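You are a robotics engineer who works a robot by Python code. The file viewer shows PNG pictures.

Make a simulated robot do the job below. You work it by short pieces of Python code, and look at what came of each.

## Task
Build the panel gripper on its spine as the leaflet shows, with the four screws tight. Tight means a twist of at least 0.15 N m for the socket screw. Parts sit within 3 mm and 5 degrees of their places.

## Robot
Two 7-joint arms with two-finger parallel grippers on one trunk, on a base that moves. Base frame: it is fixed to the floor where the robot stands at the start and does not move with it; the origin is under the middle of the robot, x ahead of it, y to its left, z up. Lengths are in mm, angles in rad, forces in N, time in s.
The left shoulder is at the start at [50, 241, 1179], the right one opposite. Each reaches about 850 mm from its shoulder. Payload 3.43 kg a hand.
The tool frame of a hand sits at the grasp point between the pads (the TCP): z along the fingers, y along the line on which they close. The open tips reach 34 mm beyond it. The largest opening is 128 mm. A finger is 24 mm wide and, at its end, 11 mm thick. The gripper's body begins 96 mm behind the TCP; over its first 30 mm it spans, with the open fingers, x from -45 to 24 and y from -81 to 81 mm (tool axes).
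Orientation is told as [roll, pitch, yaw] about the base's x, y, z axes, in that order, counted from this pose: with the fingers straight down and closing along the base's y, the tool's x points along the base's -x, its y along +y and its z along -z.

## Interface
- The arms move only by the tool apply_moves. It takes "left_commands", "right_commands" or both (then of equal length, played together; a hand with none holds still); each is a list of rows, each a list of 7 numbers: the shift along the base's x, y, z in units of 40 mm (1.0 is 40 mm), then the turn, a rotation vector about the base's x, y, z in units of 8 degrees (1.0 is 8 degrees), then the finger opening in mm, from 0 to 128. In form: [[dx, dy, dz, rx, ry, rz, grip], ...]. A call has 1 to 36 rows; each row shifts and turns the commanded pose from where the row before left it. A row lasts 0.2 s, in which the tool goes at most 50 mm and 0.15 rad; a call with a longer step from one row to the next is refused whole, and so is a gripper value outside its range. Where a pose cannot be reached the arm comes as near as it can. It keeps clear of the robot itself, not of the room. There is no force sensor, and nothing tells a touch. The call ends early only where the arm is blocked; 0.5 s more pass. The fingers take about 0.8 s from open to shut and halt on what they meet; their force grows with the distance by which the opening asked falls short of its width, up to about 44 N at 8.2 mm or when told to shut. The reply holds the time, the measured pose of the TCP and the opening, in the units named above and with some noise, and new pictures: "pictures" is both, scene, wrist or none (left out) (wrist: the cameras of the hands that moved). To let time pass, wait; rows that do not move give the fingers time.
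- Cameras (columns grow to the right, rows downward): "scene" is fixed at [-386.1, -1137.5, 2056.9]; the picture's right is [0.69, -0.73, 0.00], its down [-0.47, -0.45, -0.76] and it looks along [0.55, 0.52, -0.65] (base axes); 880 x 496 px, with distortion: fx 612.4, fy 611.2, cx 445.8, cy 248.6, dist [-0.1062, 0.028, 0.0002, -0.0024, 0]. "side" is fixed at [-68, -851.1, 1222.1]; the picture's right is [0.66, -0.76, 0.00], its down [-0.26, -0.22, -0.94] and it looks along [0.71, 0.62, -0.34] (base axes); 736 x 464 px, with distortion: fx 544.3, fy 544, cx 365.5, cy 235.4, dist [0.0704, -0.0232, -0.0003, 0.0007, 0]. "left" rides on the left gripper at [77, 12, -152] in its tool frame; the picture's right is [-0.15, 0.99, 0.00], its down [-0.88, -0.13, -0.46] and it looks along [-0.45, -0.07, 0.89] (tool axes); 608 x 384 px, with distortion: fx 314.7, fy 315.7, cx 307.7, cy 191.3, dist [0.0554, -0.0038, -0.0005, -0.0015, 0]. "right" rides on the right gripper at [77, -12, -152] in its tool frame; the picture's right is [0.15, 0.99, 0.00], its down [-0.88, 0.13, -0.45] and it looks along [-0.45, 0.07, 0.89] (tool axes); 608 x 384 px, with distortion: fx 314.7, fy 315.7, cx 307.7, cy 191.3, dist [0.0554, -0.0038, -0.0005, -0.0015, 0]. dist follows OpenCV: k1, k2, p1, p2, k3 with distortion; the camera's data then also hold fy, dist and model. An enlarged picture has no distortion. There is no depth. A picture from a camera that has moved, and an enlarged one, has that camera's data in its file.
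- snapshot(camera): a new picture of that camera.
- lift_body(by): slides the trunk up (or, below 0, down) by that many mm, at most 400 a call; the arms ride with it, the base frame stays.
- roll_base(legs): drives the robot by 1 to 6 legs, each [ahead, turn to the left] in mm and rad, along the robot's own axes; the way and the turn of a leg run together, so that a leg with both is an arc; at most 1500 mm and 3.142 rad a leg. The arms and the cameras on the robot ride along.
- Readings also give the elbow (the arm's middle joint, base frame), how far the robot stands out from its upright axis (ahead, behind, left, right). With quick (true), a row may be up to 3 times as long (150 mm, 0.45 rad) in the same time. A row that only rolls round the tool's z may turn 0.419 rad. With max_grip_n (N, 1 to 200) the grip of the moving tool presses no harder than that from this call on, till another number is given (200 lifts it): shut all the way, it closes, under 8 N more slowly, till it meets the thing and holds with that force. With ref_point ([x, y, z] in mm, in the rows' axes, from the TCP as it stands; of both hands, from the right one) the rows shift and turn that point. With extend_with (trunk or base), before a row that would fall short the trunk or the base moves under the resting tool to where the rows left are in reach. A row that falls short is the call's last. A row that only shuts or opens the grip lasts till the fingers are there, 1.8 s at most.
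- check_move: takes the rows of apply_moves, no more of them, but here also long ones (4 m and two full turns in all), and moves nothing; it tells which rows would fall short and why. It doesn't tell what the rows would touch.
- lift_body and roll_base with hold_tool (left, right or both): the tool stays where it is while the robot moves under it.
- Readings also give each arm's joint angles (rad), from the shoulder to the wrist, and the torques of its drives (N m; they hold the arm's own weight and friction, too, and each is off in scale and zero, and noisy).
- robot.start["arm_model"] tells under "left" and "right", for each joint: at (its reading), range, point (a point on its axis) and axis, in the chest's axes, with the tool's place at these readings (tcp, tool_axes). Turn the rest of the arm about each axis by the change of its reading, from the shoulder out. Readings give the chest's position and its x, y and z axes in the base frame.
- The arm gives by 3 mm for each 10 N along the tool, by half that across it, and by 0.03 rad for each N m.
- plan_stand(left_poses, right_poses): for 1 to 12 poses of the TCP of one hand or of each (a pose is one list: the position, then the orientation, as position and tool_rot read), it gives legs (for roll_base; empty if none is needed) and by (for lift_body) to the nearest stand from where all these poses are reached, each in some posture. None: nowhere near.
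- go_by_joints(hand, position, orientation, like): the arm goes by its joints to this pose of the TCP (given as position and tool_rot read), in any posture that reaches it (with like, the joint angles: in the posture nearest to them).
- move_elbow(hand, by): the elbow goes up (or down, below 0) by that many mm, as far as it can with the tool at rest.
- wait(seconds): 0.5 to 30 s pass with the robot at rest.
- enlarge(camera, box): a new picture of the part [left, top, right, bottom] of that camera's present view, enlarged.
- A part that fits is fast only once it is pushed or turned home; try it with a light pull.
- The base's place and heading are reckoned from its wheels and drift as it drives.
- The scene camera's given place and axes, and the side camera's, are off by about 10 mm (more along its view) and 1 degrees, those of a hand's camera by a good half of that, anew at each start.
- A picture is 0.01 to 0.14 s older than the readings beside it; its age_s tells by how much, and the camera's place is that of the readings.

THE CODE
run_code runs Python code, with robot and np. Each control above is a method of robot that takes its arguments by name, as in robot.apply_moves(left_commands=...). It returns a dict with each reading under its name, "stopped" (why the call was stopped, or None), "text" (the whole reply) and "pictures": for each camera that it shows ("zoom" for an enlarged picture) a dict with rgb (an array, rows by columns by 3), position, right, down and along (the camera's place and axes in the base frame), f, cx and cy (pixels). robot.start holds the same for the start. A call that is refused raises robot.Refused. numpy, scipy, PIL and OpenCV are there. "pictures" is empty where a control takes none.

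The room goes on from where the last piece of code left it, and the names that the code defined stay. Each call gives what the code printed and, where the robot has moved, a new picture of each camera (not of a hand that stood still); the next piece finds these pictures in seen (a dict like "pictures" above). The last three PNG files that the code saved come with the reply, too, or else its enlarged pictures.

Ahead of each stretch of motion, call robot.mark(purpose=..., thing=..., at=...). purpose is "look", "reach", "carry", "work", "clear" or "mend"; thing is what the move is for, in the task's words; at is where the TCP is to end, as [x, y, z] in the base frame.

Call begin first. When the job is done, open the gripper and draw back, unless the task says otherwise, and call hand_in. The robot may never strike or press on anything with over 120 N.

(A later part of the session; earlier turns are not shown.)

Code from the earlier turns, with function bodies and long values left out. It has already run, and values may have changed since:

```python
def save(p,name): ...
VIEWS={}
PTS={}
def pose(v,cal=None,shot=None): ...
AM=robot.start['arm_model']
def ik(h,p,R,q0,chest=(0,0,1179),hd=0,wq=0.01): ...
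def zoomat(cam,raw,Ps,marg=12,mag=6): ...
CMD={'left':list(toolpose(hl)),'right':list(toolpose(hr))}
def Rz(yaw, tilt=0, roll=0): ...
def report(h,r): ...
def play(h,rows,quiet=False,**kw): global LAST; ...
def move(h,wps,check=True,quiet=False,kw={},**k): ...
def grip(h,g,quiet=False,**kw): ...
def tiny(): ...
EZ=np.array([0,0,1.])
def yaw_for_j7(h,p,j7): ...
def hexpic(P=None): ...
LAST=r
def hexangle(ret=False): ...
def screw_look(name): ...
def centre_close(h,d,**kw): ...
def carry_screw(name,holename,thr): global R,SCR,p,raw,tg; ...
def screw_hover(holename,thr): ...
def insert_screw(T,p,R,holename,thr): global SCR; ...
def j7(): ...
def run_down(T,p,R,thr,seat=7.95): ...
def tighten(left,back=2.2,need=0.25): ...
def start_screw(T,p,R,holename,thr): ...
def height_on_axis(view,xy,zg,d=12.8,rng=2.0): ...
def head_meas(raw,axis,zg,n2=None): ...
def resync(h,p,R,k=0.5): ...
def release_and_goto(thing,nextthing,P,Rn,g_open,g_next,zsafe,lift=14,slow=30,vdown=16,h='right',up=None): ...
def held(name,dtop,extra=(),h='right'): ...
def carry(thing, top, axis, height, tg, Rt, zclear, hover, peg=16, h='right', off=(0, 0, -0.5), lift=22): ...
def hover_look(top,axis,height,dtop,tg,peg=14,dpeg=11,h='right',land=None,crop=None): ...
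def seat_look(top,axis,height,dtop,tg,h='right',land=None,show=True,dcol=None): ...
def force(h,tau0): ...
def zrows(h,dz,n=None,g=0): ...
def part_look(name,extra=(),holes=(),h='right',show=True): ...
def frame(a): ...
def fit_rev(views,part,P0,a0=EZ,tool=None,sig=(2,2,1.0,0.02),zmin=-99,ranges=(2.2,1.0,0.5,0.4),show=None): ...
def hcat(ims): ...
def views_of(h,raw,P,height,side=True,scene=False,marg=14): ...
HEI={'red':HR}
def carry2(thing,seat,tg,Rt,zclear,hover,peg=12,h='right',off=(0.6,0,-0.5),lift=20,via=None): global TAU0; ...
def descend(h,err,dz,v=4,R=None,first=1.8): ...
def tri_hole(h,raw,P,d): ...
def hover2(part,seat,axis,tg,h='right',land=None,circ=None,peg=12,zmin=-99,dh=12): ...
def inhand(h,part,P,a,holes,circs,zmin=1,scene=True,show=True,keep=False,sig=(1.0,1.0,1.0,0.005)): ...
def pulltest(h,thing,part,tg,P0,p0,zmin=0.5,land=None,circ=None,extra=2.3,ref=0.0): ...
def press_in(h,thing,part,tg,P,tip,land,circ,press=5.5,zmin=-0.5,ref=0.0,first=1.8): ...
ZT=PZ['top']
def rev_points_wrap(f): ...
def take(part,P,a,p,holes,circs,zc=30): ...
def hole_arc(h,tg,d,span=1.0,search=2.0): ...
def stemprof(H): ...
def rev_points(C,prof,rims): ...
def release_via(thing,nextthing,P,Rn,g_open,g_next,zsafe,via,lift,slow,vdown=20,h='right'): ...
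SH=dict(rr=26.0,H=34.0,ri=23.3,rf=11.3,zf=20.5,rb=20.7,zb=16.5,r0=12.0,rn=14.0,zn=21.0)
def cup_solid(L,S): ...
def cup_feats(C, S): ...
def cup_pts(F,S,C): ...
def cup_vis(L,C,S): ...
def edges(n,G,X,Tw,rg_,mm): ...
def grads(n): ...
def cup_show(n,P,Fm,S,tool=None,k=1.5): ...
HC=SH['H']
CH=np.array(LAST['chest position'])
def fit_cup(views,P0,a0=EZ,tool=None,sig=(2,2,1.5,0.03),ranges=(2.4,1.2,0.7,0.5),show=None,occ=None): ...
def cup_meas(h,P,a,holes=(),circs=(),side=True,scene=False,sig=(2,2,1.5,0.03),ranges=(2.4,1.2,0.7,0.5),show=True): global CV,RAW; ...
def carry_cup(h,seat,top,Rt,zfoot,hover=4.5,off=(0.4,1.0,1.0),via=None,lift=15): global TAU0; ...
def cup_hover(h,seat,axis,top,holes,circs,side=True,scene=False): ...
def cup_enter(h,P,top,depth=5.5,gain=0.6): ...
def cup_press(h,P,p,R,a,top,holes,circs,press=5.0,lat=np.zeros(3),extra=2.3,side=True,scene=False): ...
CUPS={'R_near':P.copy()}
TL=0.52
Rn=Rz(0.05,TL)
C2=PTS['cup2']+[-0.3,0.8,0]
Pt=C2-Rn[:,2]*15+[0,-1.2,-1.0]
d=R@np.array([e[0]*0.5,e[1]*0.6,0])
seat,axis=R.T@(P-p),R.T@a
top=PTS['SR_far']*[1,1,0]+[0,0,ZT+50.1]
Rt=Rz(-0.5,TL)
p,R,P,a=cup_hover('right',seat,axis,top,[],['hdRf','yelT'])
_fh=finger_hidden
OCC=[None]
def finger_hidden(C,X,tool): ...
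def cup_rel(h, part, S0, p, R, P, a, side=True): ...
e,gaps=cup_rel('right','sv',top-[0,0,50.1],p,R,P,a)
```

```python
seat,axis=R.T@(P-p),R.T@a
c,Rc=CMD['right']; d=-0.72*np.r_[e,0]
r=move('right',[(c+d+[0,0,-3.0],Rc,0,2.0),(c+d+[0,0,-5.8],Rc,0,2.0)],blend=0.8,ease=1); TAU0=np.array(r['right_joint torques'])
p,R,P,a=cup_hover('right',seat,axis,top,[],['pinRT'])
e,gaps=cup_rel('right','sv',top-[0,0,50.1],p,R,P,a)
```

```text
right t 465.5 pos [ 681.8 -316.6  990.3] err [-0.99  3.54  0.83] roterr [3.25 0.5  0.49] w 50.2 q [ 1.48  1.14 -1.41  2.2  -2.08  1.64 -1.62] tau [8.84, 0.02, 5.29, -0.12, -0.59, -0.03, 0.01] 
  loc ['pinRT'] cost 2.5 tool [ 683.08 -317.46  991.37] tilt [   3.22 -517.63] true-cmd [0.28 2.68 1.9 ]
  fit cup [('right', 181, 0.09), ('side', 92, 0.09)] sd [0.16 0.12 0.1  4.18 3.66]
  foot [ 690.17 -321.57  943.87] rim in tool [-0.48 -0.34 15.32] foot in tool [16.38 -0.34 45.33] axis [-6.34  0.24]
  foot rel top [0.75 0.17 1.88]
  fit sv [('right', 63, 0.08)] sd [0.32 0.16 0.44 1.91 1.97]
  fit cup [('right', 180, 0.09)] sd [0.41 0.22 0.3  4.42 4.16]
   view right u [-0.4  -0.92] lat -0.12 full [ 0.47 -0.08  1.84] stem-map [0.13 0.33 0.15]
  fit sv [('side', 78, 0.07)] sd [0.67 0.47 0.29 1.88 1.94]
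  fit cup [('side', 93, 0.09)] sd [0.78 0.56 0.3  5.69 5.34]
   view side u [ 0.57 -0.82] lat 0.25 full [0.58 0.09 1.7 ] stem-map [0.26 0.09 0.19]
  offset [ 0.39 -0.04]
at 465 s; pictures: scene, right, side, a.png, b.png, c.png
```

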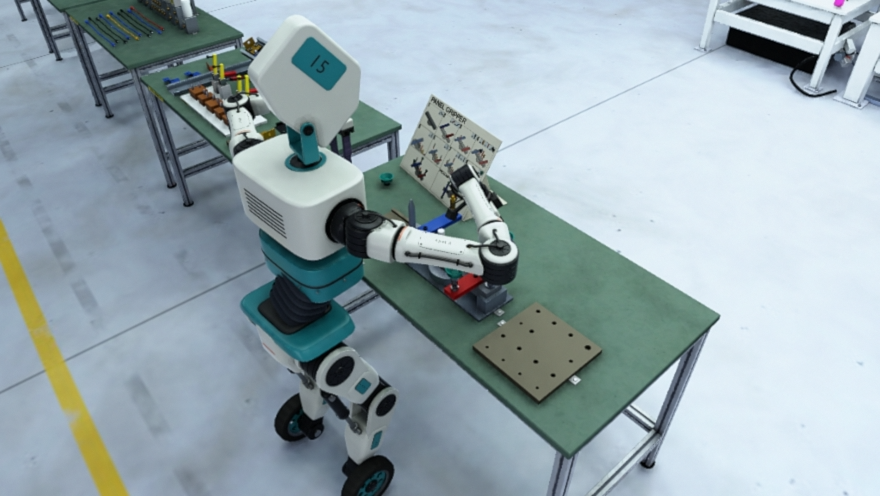

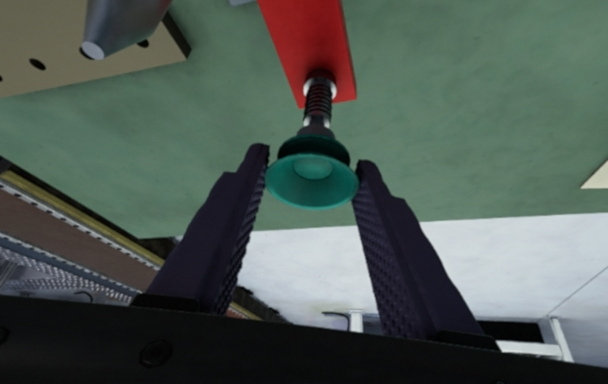

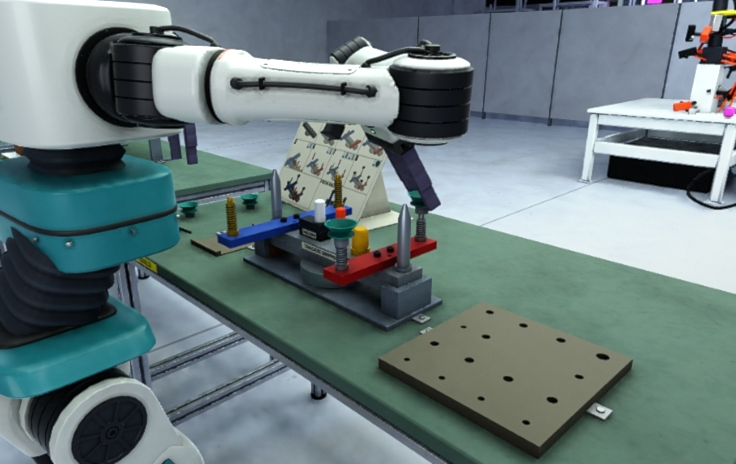

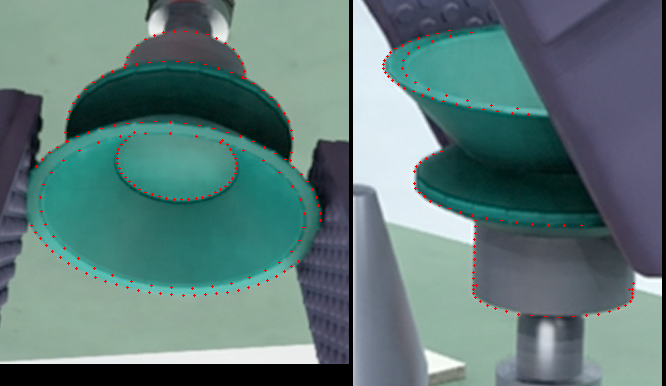

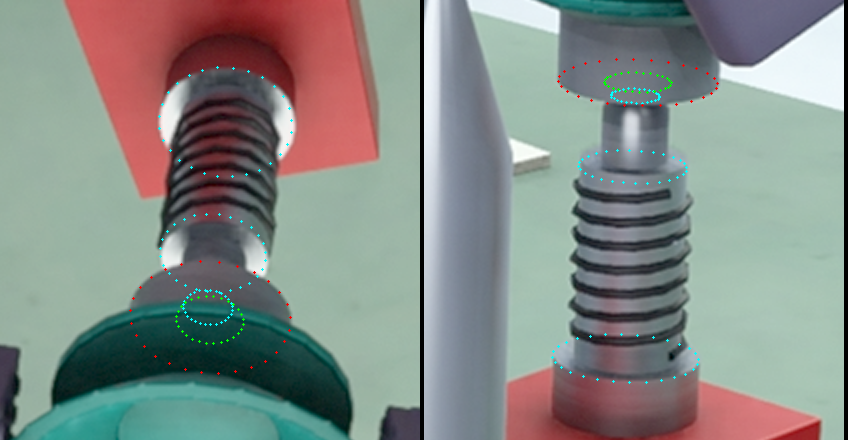

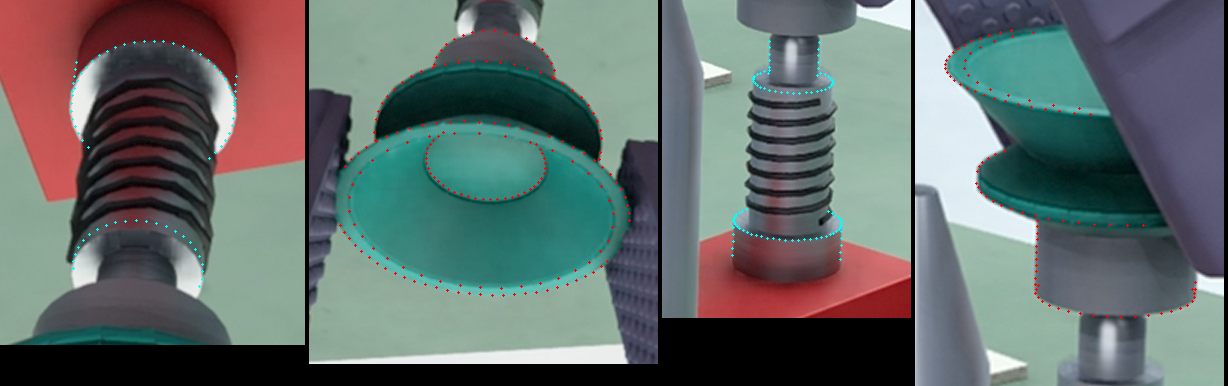

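```python
fw=np.array([np.cos(-0.5),np.sin(-0.5),0])
ok,p,R,P,a=cup_press('right',P,p,R,a,top,[],['pinRT'],press=3.8,lat=0.7*fw,extra=1.9); print(ok)
```

```text
right t 466.9 pos [ 682.8 -317.9  978.2] err [-0.61  2.58  5.41] roterr [ 0.36 -4.76  1.5 ] w 50.2 q [ 1.45  1.14 -1.43  2.2  -2.12  1.61 -1.61] tau [5.45, 0.66, 2.38, -0.49, -0.02, -0.24, 0.08] 
F [ 2.56 -0.44 -9.34]
  loc ['pinRT'] cost 1.2 tool [ 682.99 -318.21  978.75] tilt [   3.1  -522.04] true-cmd [-0.42  2.26  5.96]
  fit cup [('right', 182, 0.08), ('side', 92, 0.1)] sd [0.17 0.12 0.11 4.09 3.63]
  foot [ 689.31 -321.97  931.88] rim in tool [-0.12 -0.44 14.44] foot in tool [17.   -0.41 44.29] axis [-2.83 -2.66]
  foot rel top [ -0.11  -0.24 -10.11]
  loc ['pinRT'] cost 1.2 tool [ 682.9  -317.84  979.05] tilt [   2.37 -519.18] true-cmd [0.45 2.11 0.3 ]
  fit cup [('right', 180, 0.08), ('side', 89, 0.09)] sd [0.16 0.12 0.11 4.12 3.65]
  foot [ 689.54 -321.73  931.81] rim in tool [-0.33 -0.35 14.96] foot in tool [16.75 -0.33 44.83] axis [-1.04 -2.53]
  pull F [-1.78 -0.24  2.68] rise -0.07 hand rise 0.30 foot rel top [  0.13   0.   -10.18]
True
at 468 s; pictures: scene, right, side, a.png, b.png
```

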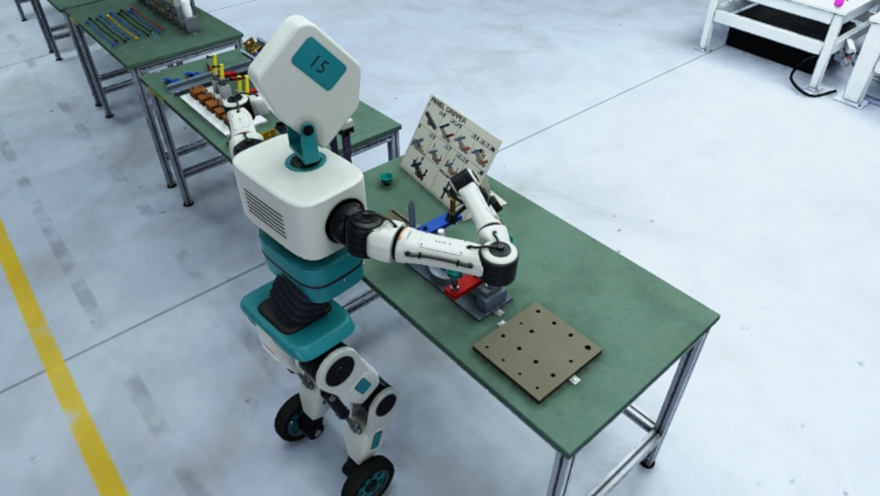

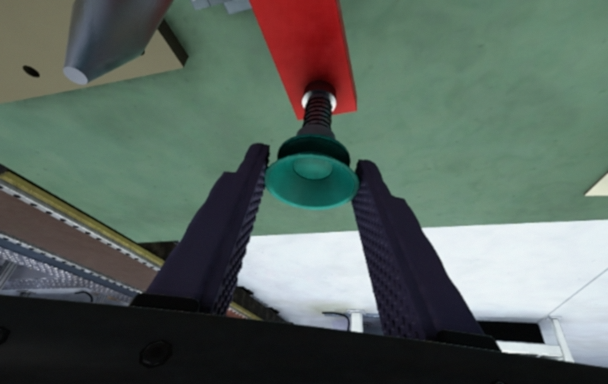

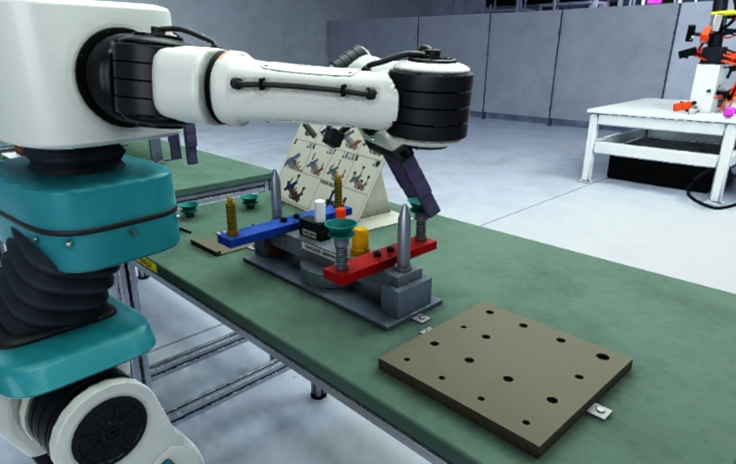

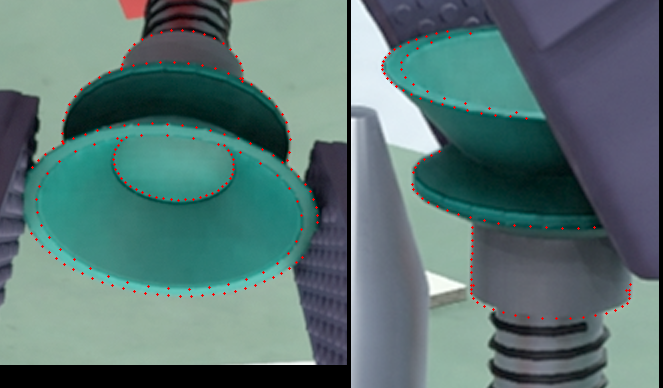

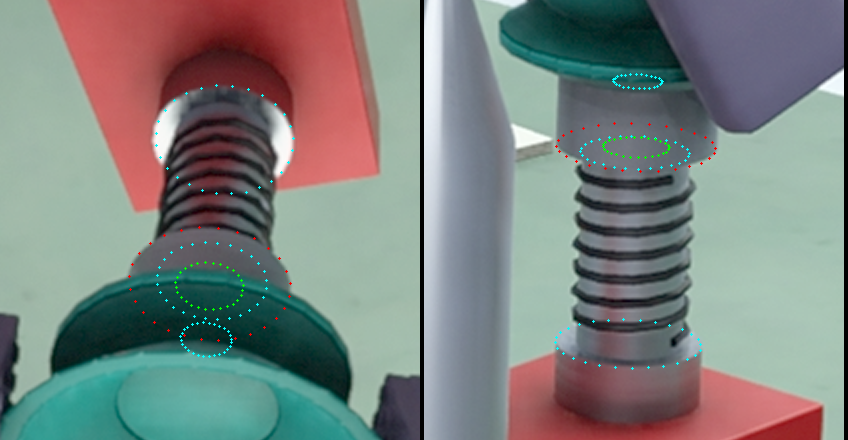

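```python
seat,axis=R.T@(P-p),R.T@a; P0=P.copy(); p0=p.copy()
robot.mark(purpose='work',thing='suction cup',at=[float(x) for x in p])
play('right',[[float(-0.3*fw[0]/40),float(-0.3*fw[1]/40),1.6/40,0,0,0,0]],True); F=force('right',TAU0)
p,R,P,a=cup_meas('right',lambda p,R:(p+R@seat,R@axis),None,[],['pinRT'],sig=(1.5,1.5,1.5,0.02),show=False); tiny()
print(F,'rise',P[2]-P0[2],'hand',p[2]-p0[2])
```

```text
loc ['pinRT'] cost 0.7 tool [ 682.95 -317.9   979.02] tilt [   2.48 -517.84] true-cmd [ 0.77  1.9  -1.33]
  fit cup [('right', 181, 0.08), ('side', 89, 0.1)] sd [0.16 0.12 0.11 4.13 3.62]
  foot [ 689.55 -321.76  931.8 ] rim in tool [-0.32 -0.37 14.92] foot in tool [16.73 -0.33 44.81] axis [-1.07 -3.19]
[-1.94 -0.52  5.75] rise -0.008454439811771408 hand -0.02740939538580278
at 468 s; pictures: scene, side
```

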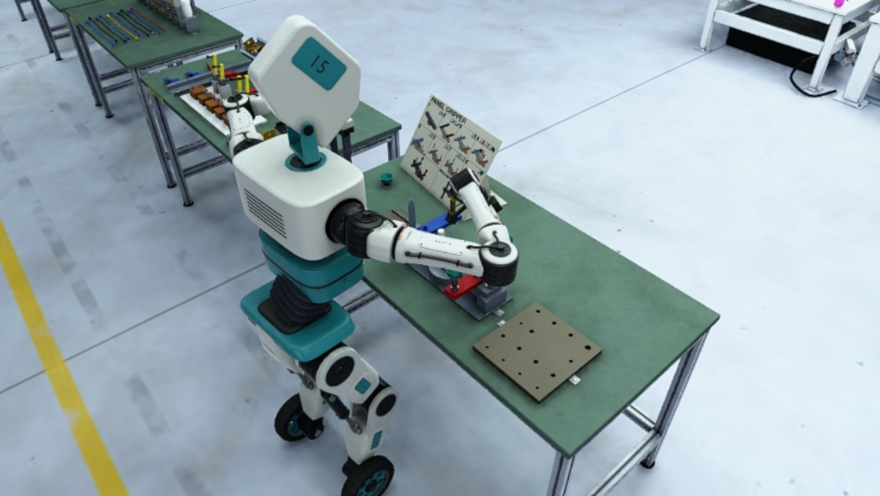

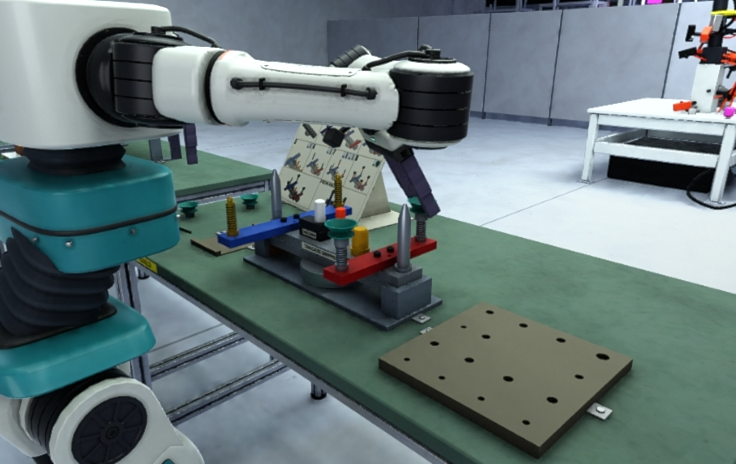

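```python
CUPS['R_far']=P.copy()
c,Rc=CMD['right']; park=np.array([600,-570,1060.])
robot.mark(purpose='clear',thing='suction cup',at=[float(x) for x in park])
grip('right',68,True)
move('right',[(c+[0,0,28],Rc,68,18),([c[0],c[1],1060],Rc,68,28),(park,Rz(-0.8,0.15),68,36)],blend=[4,40],w=0.14)
C3=np.array([653.3,377.4,833.9]); c,Rc=CMD['left']
robot.mark(purpose='reach',thing='suction cup',at=[float(x) for x in C3+[0,0,16]])
move('left',[(C3+[0,0,60],Rz(-0.3),69,28),(C3+[0,0,16],Rz(-0.3),69,18)],blend=[8],w=0.14)
p,R,P,a=cup_meas('left',C3-[0,0,HC],EZ,side=False,scene=False,sig=(3,3,0.7,0.005),ranges=(3,2,1,0.6))
```

```text
right t 472.1 pos [ 599.5 -569.1 1061.1] err [-0.5  0.9  1.1] roterr [ 1.41 -0.01  1.15] w 68.4 q [ 1.55  1.55 -1.19  1.64 -1.67  1.83 -2.29] tau [5.74, -0.39, 5.49, -0.55, 0.01, 0.02, 0.04] 
left t 474.1 pos [655.2 378.3 848.6] err [ 1.9  0.9 -1.3] roterr [-3.53  2.13  5.  ] w 69.7 q [ 1.3   1.19 -1.54  1.75  1.44 -1.38  0.28] tau [9.64, 2.54, 6.23, 1.33, -0.08, -0.15, -0.2] 
  loc [] cost 0.6 tool [655.5  378.09 848.97] tilt [-3.81  1.35] true-cmd [ 2.2   0.69 -0.93]
  fit cup [('left', 166, 0.08)] sd [0.23 0.17 0.39 4.62 4.49]
  foot [654.34 378.41 799.36] rim in tool [ 1.15  0.01 15.19] foot in tool [ 1.14  0.15 49.6 ] axis [ 0.89 -0.52]
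at 474 s; pictures: scene, right, left, side, a.png
```

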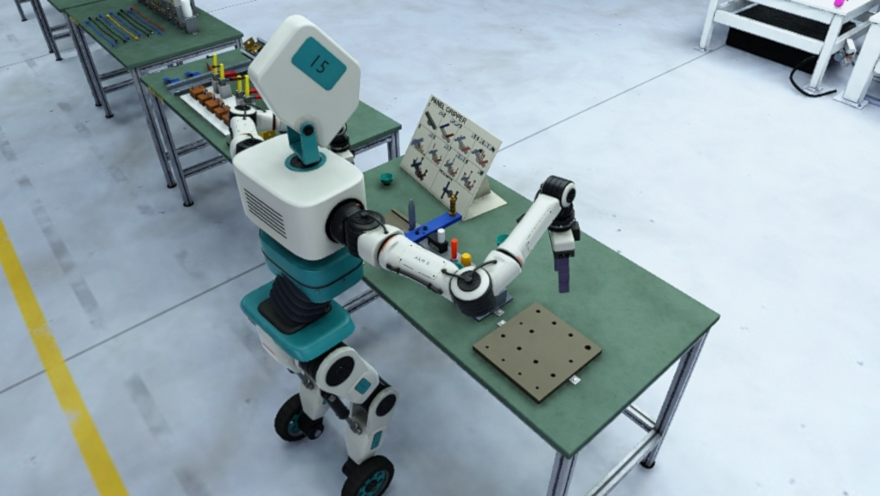

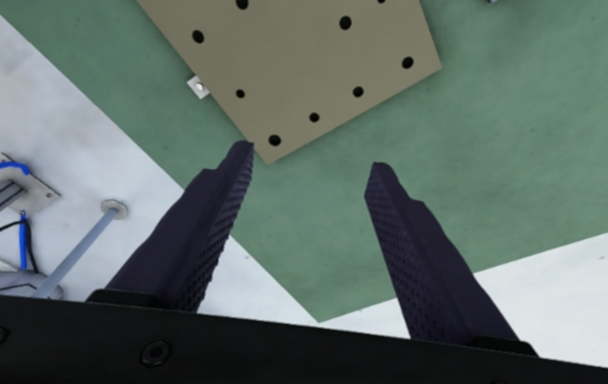

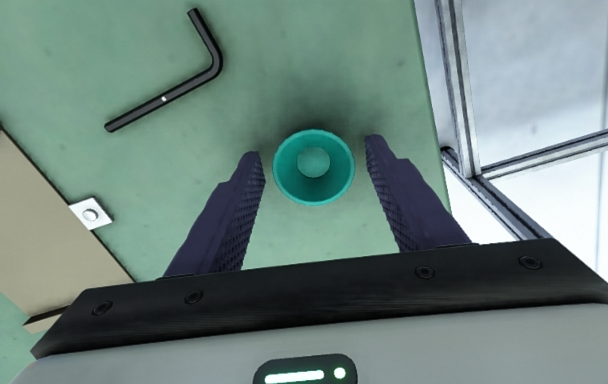

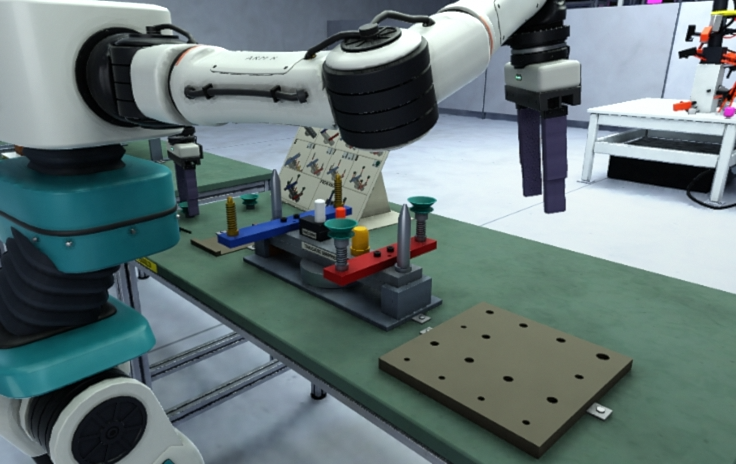

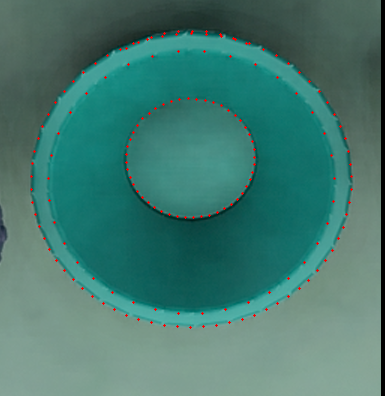

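```python
top=PTS['SB_near']*[1,1,0]+[0,0,ZT+72.1]; YB=-0.6
q0=np.array(LAST['left_joint angles']); print(np.round(AM['left']['range'],2).tolist())
for z in(1044,1000): print(ik('left',np.r_[top[:2],z],Rz(YB),q0,chest=CH))
grip('left',0)
p,R,P,a=cup_meas('left',P,a,side=False,sig=(2,2,1,0.03))
seat,axis=R.T@(P-p),R.T@a
assert 47<LAST['left_width']<53 and np.linalg.norm(a[:2])<0.03
carry_cup('left',seat,top,Rz(YB),990,hover=6,off=(0.5,0,0))
LB=['hdLn','hdLf','pinLT','whtT','redT']
p,R,P,a=cup_hover('left',seat,axis,top,[],LB)
e,gaps=cup_rel('left','br',top-[0,0,72.1],p,R,P,a)
```

```text
[[-1.15, 2.97], [-0.4, 2.57], [-2.57, 2.57], [0.03, 2.51], [-2.86, 2.86], [-2.01, 2.01], [-3.0, 3.0]]
(array([ 1.83,  0.07, -1.43,  1.96,  1.87, -1.62,  1.31]), np.float64(0.01063387567383812))
(array([ 1.7 ,  0.07, -1.47,  2.  ,  1.73, -1.62,  1.34]), np.float64(0.011077394930199913))
left t 475.3 pos [655.2 378.4 848.5] err [ 1.9  1.  -1.4] roterr [ 2.95 -4.04  6.01] w 49.8 q [ 1.3   1.19 -1.54  1.76  1.43 -1.37  0.29] tau [9.48, 2.6, 6.22, 1.64, 0.1, -0.22, -0.27] 
  loc [] cost 1.0 tool [654.97 377.92 848.9 ] tilt [ 3.33 -2.95] true-cmd [ 1.67  0.52 -1.  ]
  fit cup [('left', 153, 0.07)] sd [ 0.45  0.35  0.54 10.84 10.07]
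  foot [653.93 378.44 799.23] rim in tool [ 1.09 -0.06 15.25] foot in tool [ 1.29  0.03 49.66] axis [ 1.04 -6.43]
left t 480.9 pos [ 488.7  -43.8 1017.2] err [ 1.31  0.24 -2.45] roterr [-1.69 -2.48  3.  ] w 49.8 q [ 1.76  0.07 -1.45  1.98  1.79 -1.62  1.33] tau [10.98, 0.74, 5.71, -0.94, 0.13, -0.42, -0.26] 
  loc [] cost 1.3 tool [ 488.32  -44.1  1017.69] tilt [ 0.54 -1.71] true-cmd [ 0.93 -0.06 -1.96]
  fit cup [('left', 151, 0.08), ('side', 130, 0.14)] sd [0.15 0.17 0.09 5.15 4.71]
  foot [487.1  -43.31 968.89] rim in tool [ 1.49  0.09 14.39] foot in tool [ 1.54 -0.06 48.8 ] axis [1.87 3.33]
  foot rel top [ 0.26 -0.01  4.9 ]
  fit br [('left', 45, 0.04)] sd [0.13 0.12 0.49 2.   2.  ]
  fit cup [('left', 151, 0.08)] sd [0.28 0.26 0.46 6.37 6.36]
   view left u [-0.65 -0.76] lat -0.94 full [0.65 0.69 4.86] stem-map [-0.41 -0.69  0.03]
  fit br [('side', 99, 0.08)] sd [0.47 0.66 0.25 1.83 1.69]
  fit cup [('side', 130, 0.12)] sd [0.55 0.79 0.24 4.76 4.45]
   view side u [ 0.82 -0.57] lat 0.34 full [ 0.4  -0.03  4.86] stem-map [-0.03  0.01  0.09]
  offset [0.8  0.55]
at 481 s; pictures: scene, left, side, a.png, b.png, c.png
```

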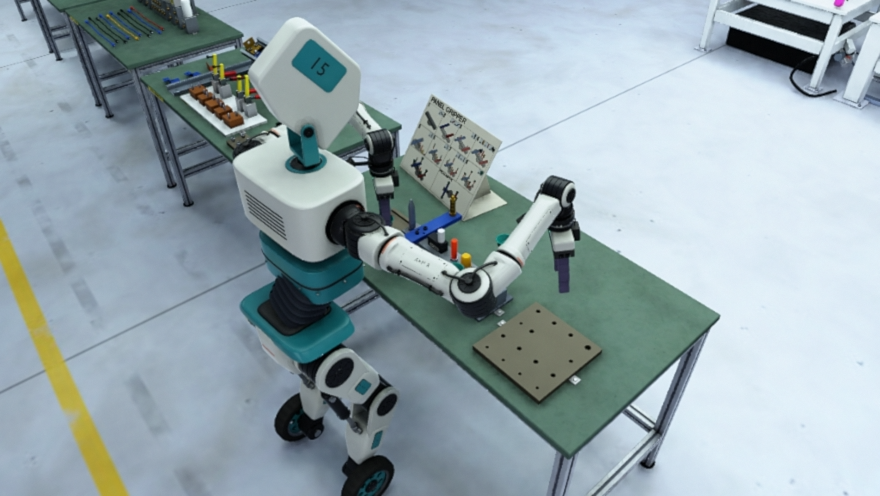

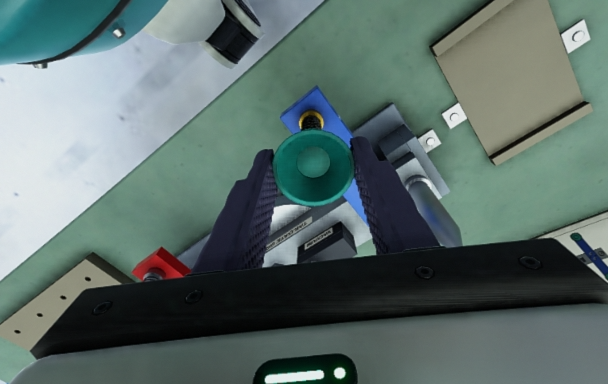

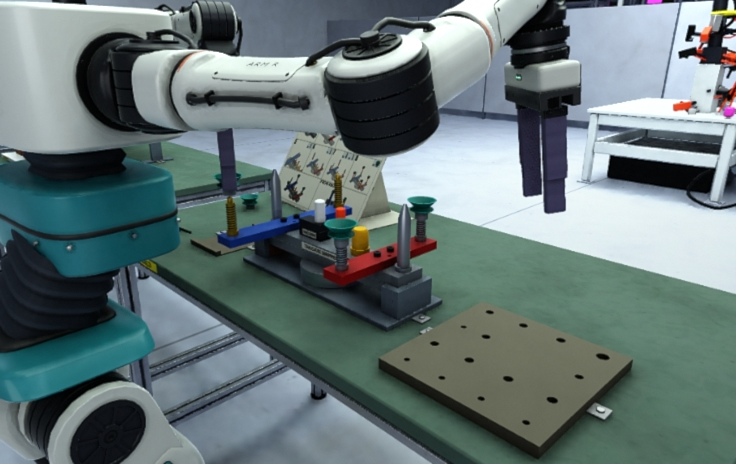

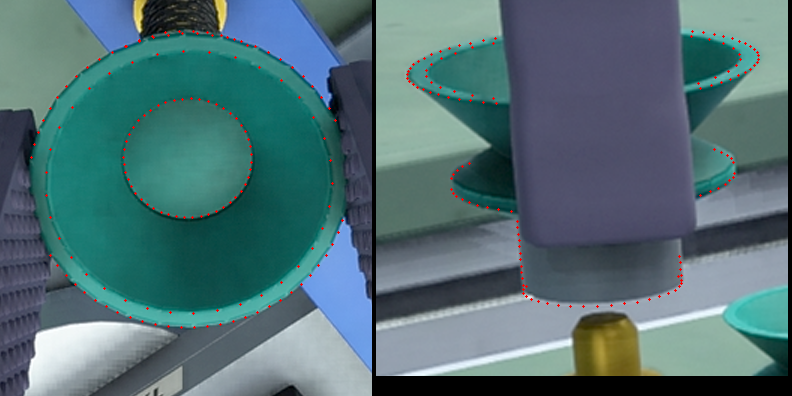

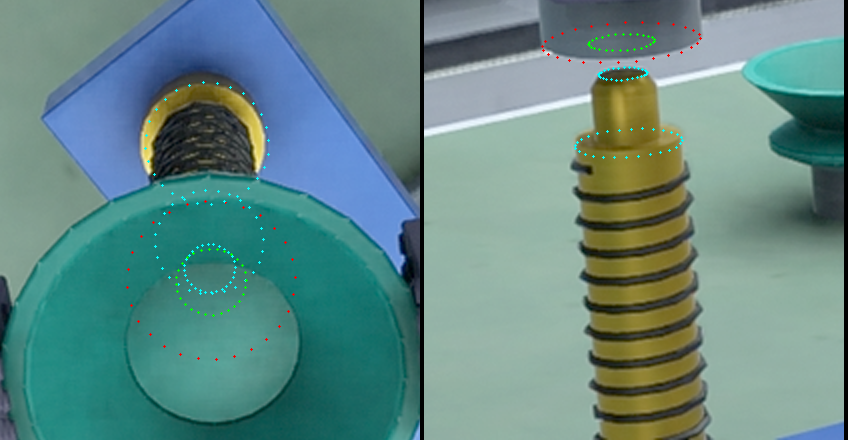

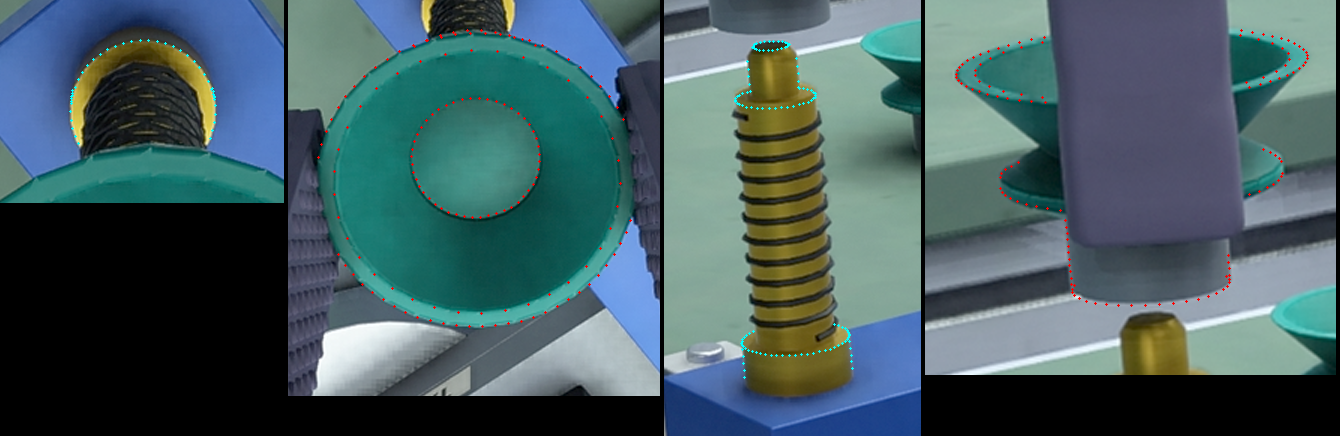

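```python
seat,axis=R.T@(P-p),R.T@a
cup_enter('left',np.r_[top[:2]+e,P[2]],top,depth=5.0,gain=0.7)
p,R,P,a=cup_hover('left',seat,axis,top,[],[])
```

```text
left t 482.3 pos [ 487.1  -43.1 1008.1] err [ 0.27  1.33 -1.66] roterr [-1.69 -2.48  3.  ] w 49.8 q [ 1.75  0.07 -1.48  2.    1.77 -1.59  1.33] tau [9.68, 0.97, 5.91, -0.01, -0.05, -0.3, -0.19] 
F [ 0.07 -0.66 -1.42]
  loc [] cost 1.0 tool [ 487.15  -43.83 1008.34] tilt [-0.31 -3.3 ] true-cmd [ 0.32  0.6  -1.42]
  fit cup [('left', 152, 0.1), ('side', 116, 0.29)] sd [0.17 0.18 0.11 5.85 5.19]
  foot [486.24 -43.57 959.33] rim in tool [ 1.43  0.16 14.6 ] foot in tool [ 1.06 -0.27 49.  ] axis [-4.39 18.63]
  foot rel top [-0.6  -0.27 -4.66]
at 482 s; pictures: scene, left, side, a.png, b.png
```

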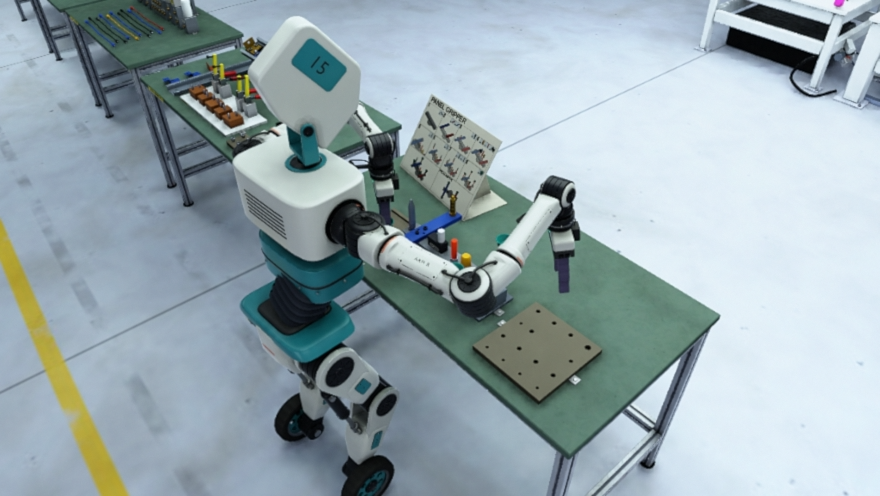

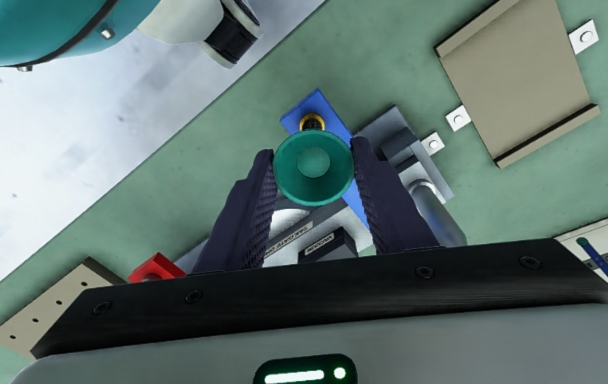

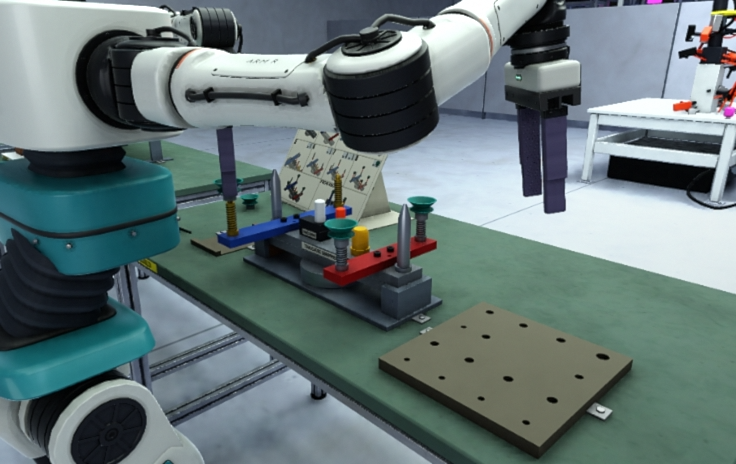

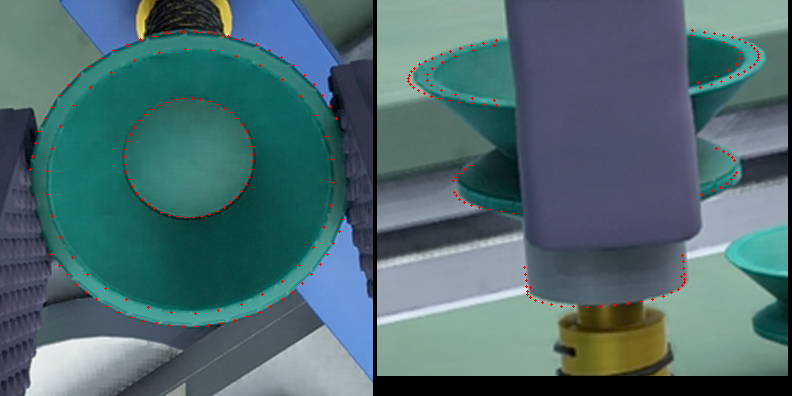

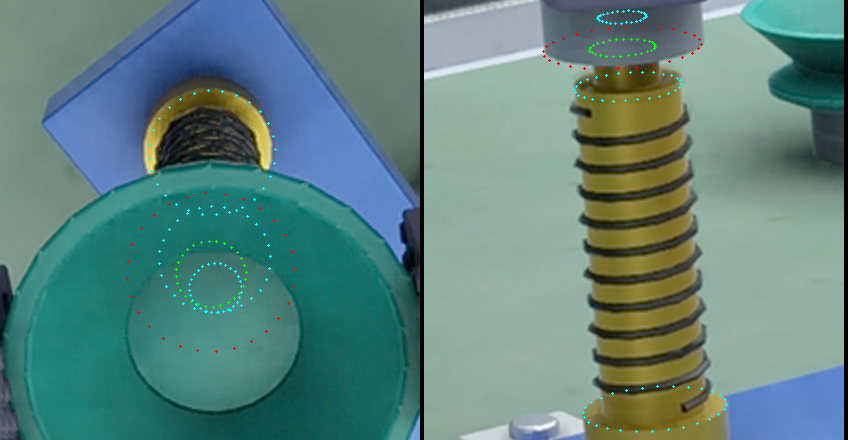

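```python
ok,p,R,P,a=cup_press('left',p+R@seat,p,R,R@axis,top,[],[],press=4.6,extra=2.5); print(ok)
Pc,Ac=fit_cup([CV[1]],np.r_[top[:2],top[2]-10.1],EZ,tool=(p,R,LAST['left_width']+1.3),sig=(0.3,0.3,1.5,0.004)); print('side only',Pc-top)
```

```text
left t 483.5 pos [ 486.3  -43.2 1003.2] err [-0.53  1.23  4.58] roterr [-1.69 -2.48  3.  ] w 49.8 q [ 1.74  0.07 -1.5   2.    1.76 -1.58  1.33] tau [7.39, 1.35, 1.63, 0.51, -0.45, -0.15, -0.23] 
F [  1.58  -1.64 -15.69]
  loc [] cost 0.6 tool [ 486.37  -43.68 1003.56] tilt [ 0.01 -2.74] true-cmd [-0.45  0.75  4.94]
  fit cup [('left', 149, 0.08), ('side', 105, 0.24)] sd [0.18 0.17 0.1  5.36 5.37]
  foot [485.83 -43.63 954.02] rim in tool [ 1.3   0.1  15.13] foot in tool [ 0.61 -0.27 49.54] axis [-12.85  21.64]
  foot rel top [-1.01 -0.34 -9.97]
NOT SEATED?
False
  fit cup [('side', 124, 0.12)] sd [0.19 0.25 0.12 3.25 3.05]
side only [  0.1   -0.07 -10.23]
at 484 s; pictures: scene, left, side, a.png, b.png
```

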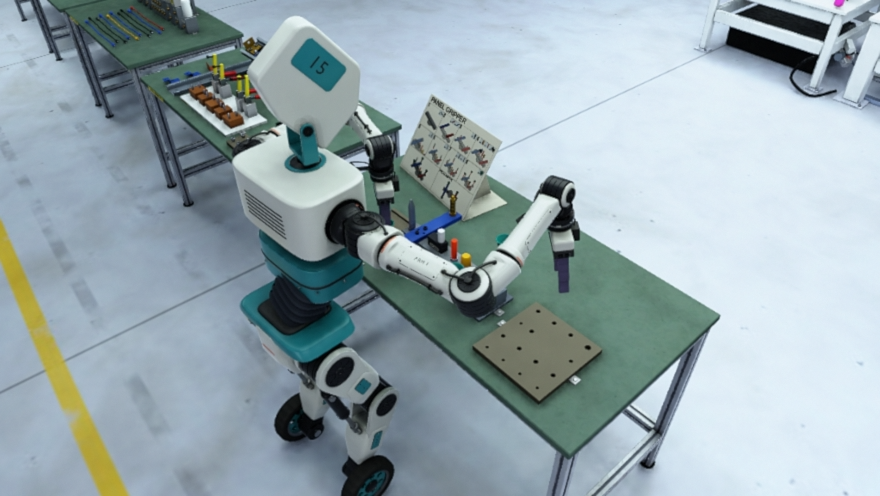

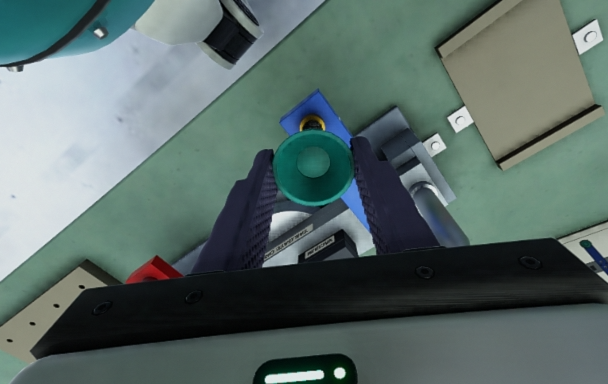

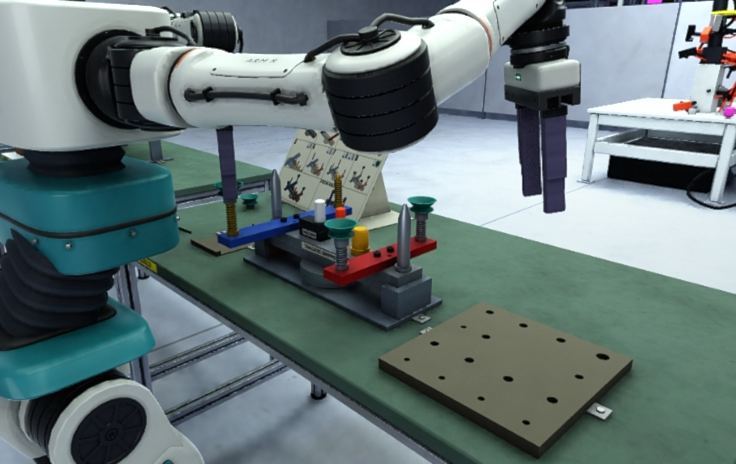

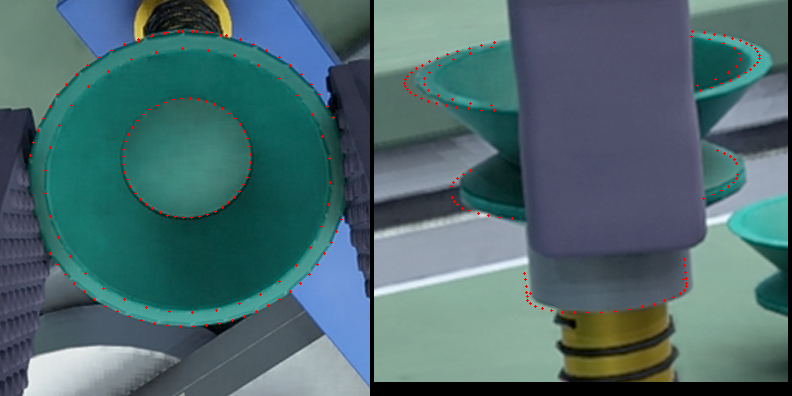

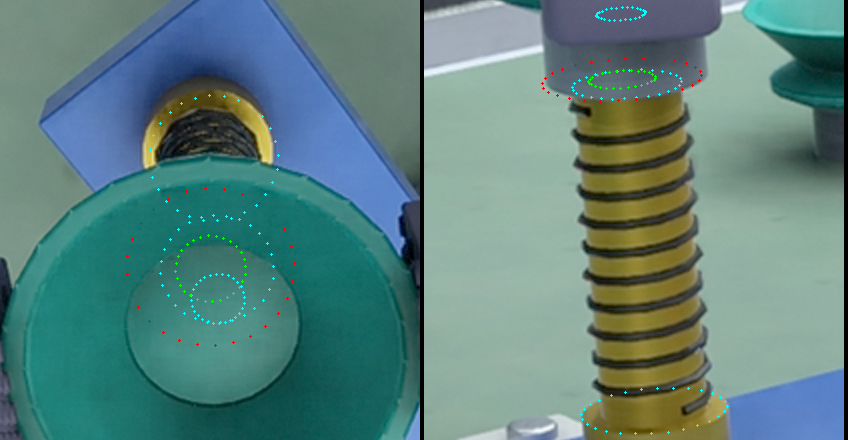

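```python
def side_cup(top,h,p,R,dz=-10.1):
    P0=np.r_[top[:2],top[2]+dz]; n=zoomat('side','raw0side',np.array([P0-[0,0,14],P0+[0,0,HC]]),marg=14,mag=6); sh=[]
    Pc,Ac=fit_cup([n],P0,EZ,tool=None if p is None else (p,R,LAST[h+'_width']+1.3),sig=(0.3,0.3,2,0.004),show=sh); save(sh[0],'a.png'); print('  side only',Pc-top,1000*Ac[:2]); return Pc
robot.mark(purpose='work',thing='suction cup',at=[float(x) for x in p])
r=zrows('left',8.7); report('left',r); print(force('left',TAU0))
P2=side_cup(top,'left',p,R); print('rise',P2[2]-Pc[2])
```

```text
left t 484.5 pos [ 486.4  -43.2 1003.3] err [-0.43  1.23 -4.02] roterr [-1.69 -2.48  3.  ] w 49.8 q [ 1.74  0.07 -1.49  2.    1.76 -1.58  1.34] tau [12.36, 2.19, 7.05, -0.33, -0.12, -0.93, -0.26] 
[1.37 1.87 5.4 ]
  fit cup [('side', 124, 0.09)] sd [0.19 0.25 0.12 3.26 3.04]
  side only [  0.12  -0.08 -10.12] [ 1.21 -1.15]
rise 0.10823404625602961
at 485 s; pictures: scene, side, a.png
```

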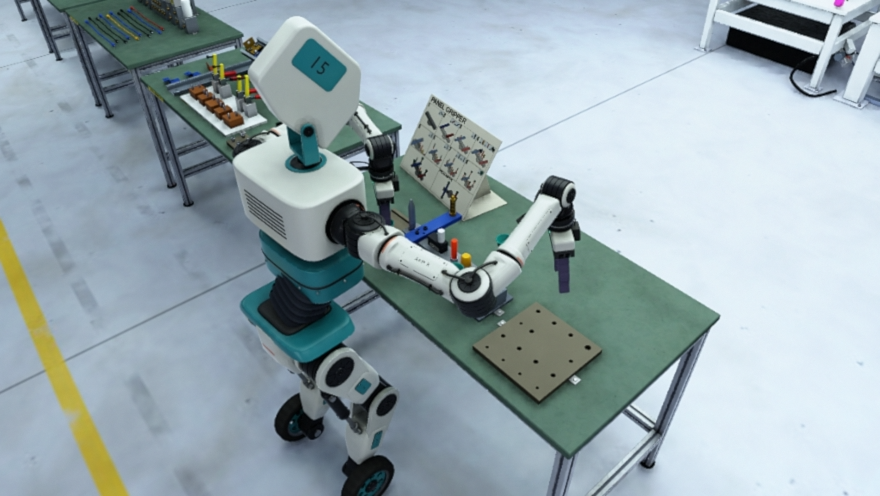

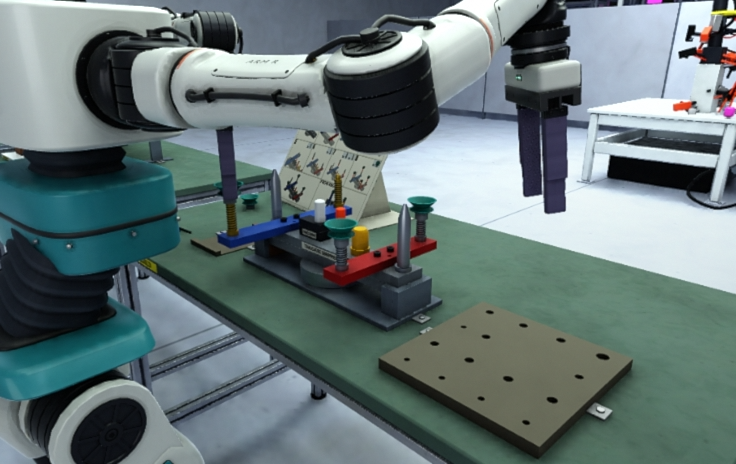

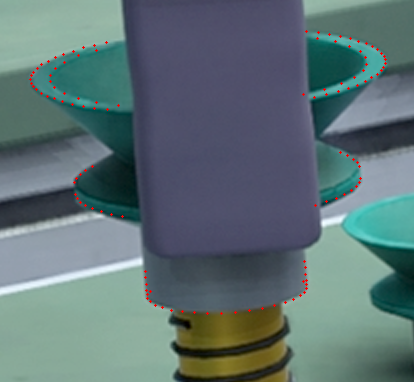

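```python
CUPS['B_near']=P2.copy()
C4=np.array([804.6,323.2,833.9])
release_and_goto('suction cup','suction cup',C4+[-1.2,-0.6,17],Rz(-0.7),64,69,1046,lift=24,slow=42,vdown=18,h='left')
p,R,P,a=cup_meas('left',C4-[0,0,HC],EZ,side=False,scene=False,sig=(3,3,0.7,0.005),ranges=(3,2,1,0.6))
```

```text
left t 491.2 pos [805.3 324.  848.5] err [ 1.9  1.4 -2.4] roterr [-2.18  0.52  7.  ] w 68.0 q [ 1.39  0.66 -1.54  1.03  1.49 -1.43 -0.31] tau [14.8, 1.77, 5.45, 1.29, -0.05, -0.22, -0.19] 
  loc [] cost 1.6 tool [804.76 323.45 848.9 ] tilt [-1.47  0.17] true-cmd [ 1.36  0.85 -2.  ]
  fit cup [('left', 166, 0.08)] sd [0.2  0.21 0.39 4.53 4.55]
  foot [804.07 323.6  799.06] rim in tool [ 0.58 -0.29 15.43] foot in tool [ 0.61 -0.25 49.84] axis [ 1.18 -0.45]
at 491 s; pictures: scene, left, side, a.png
```

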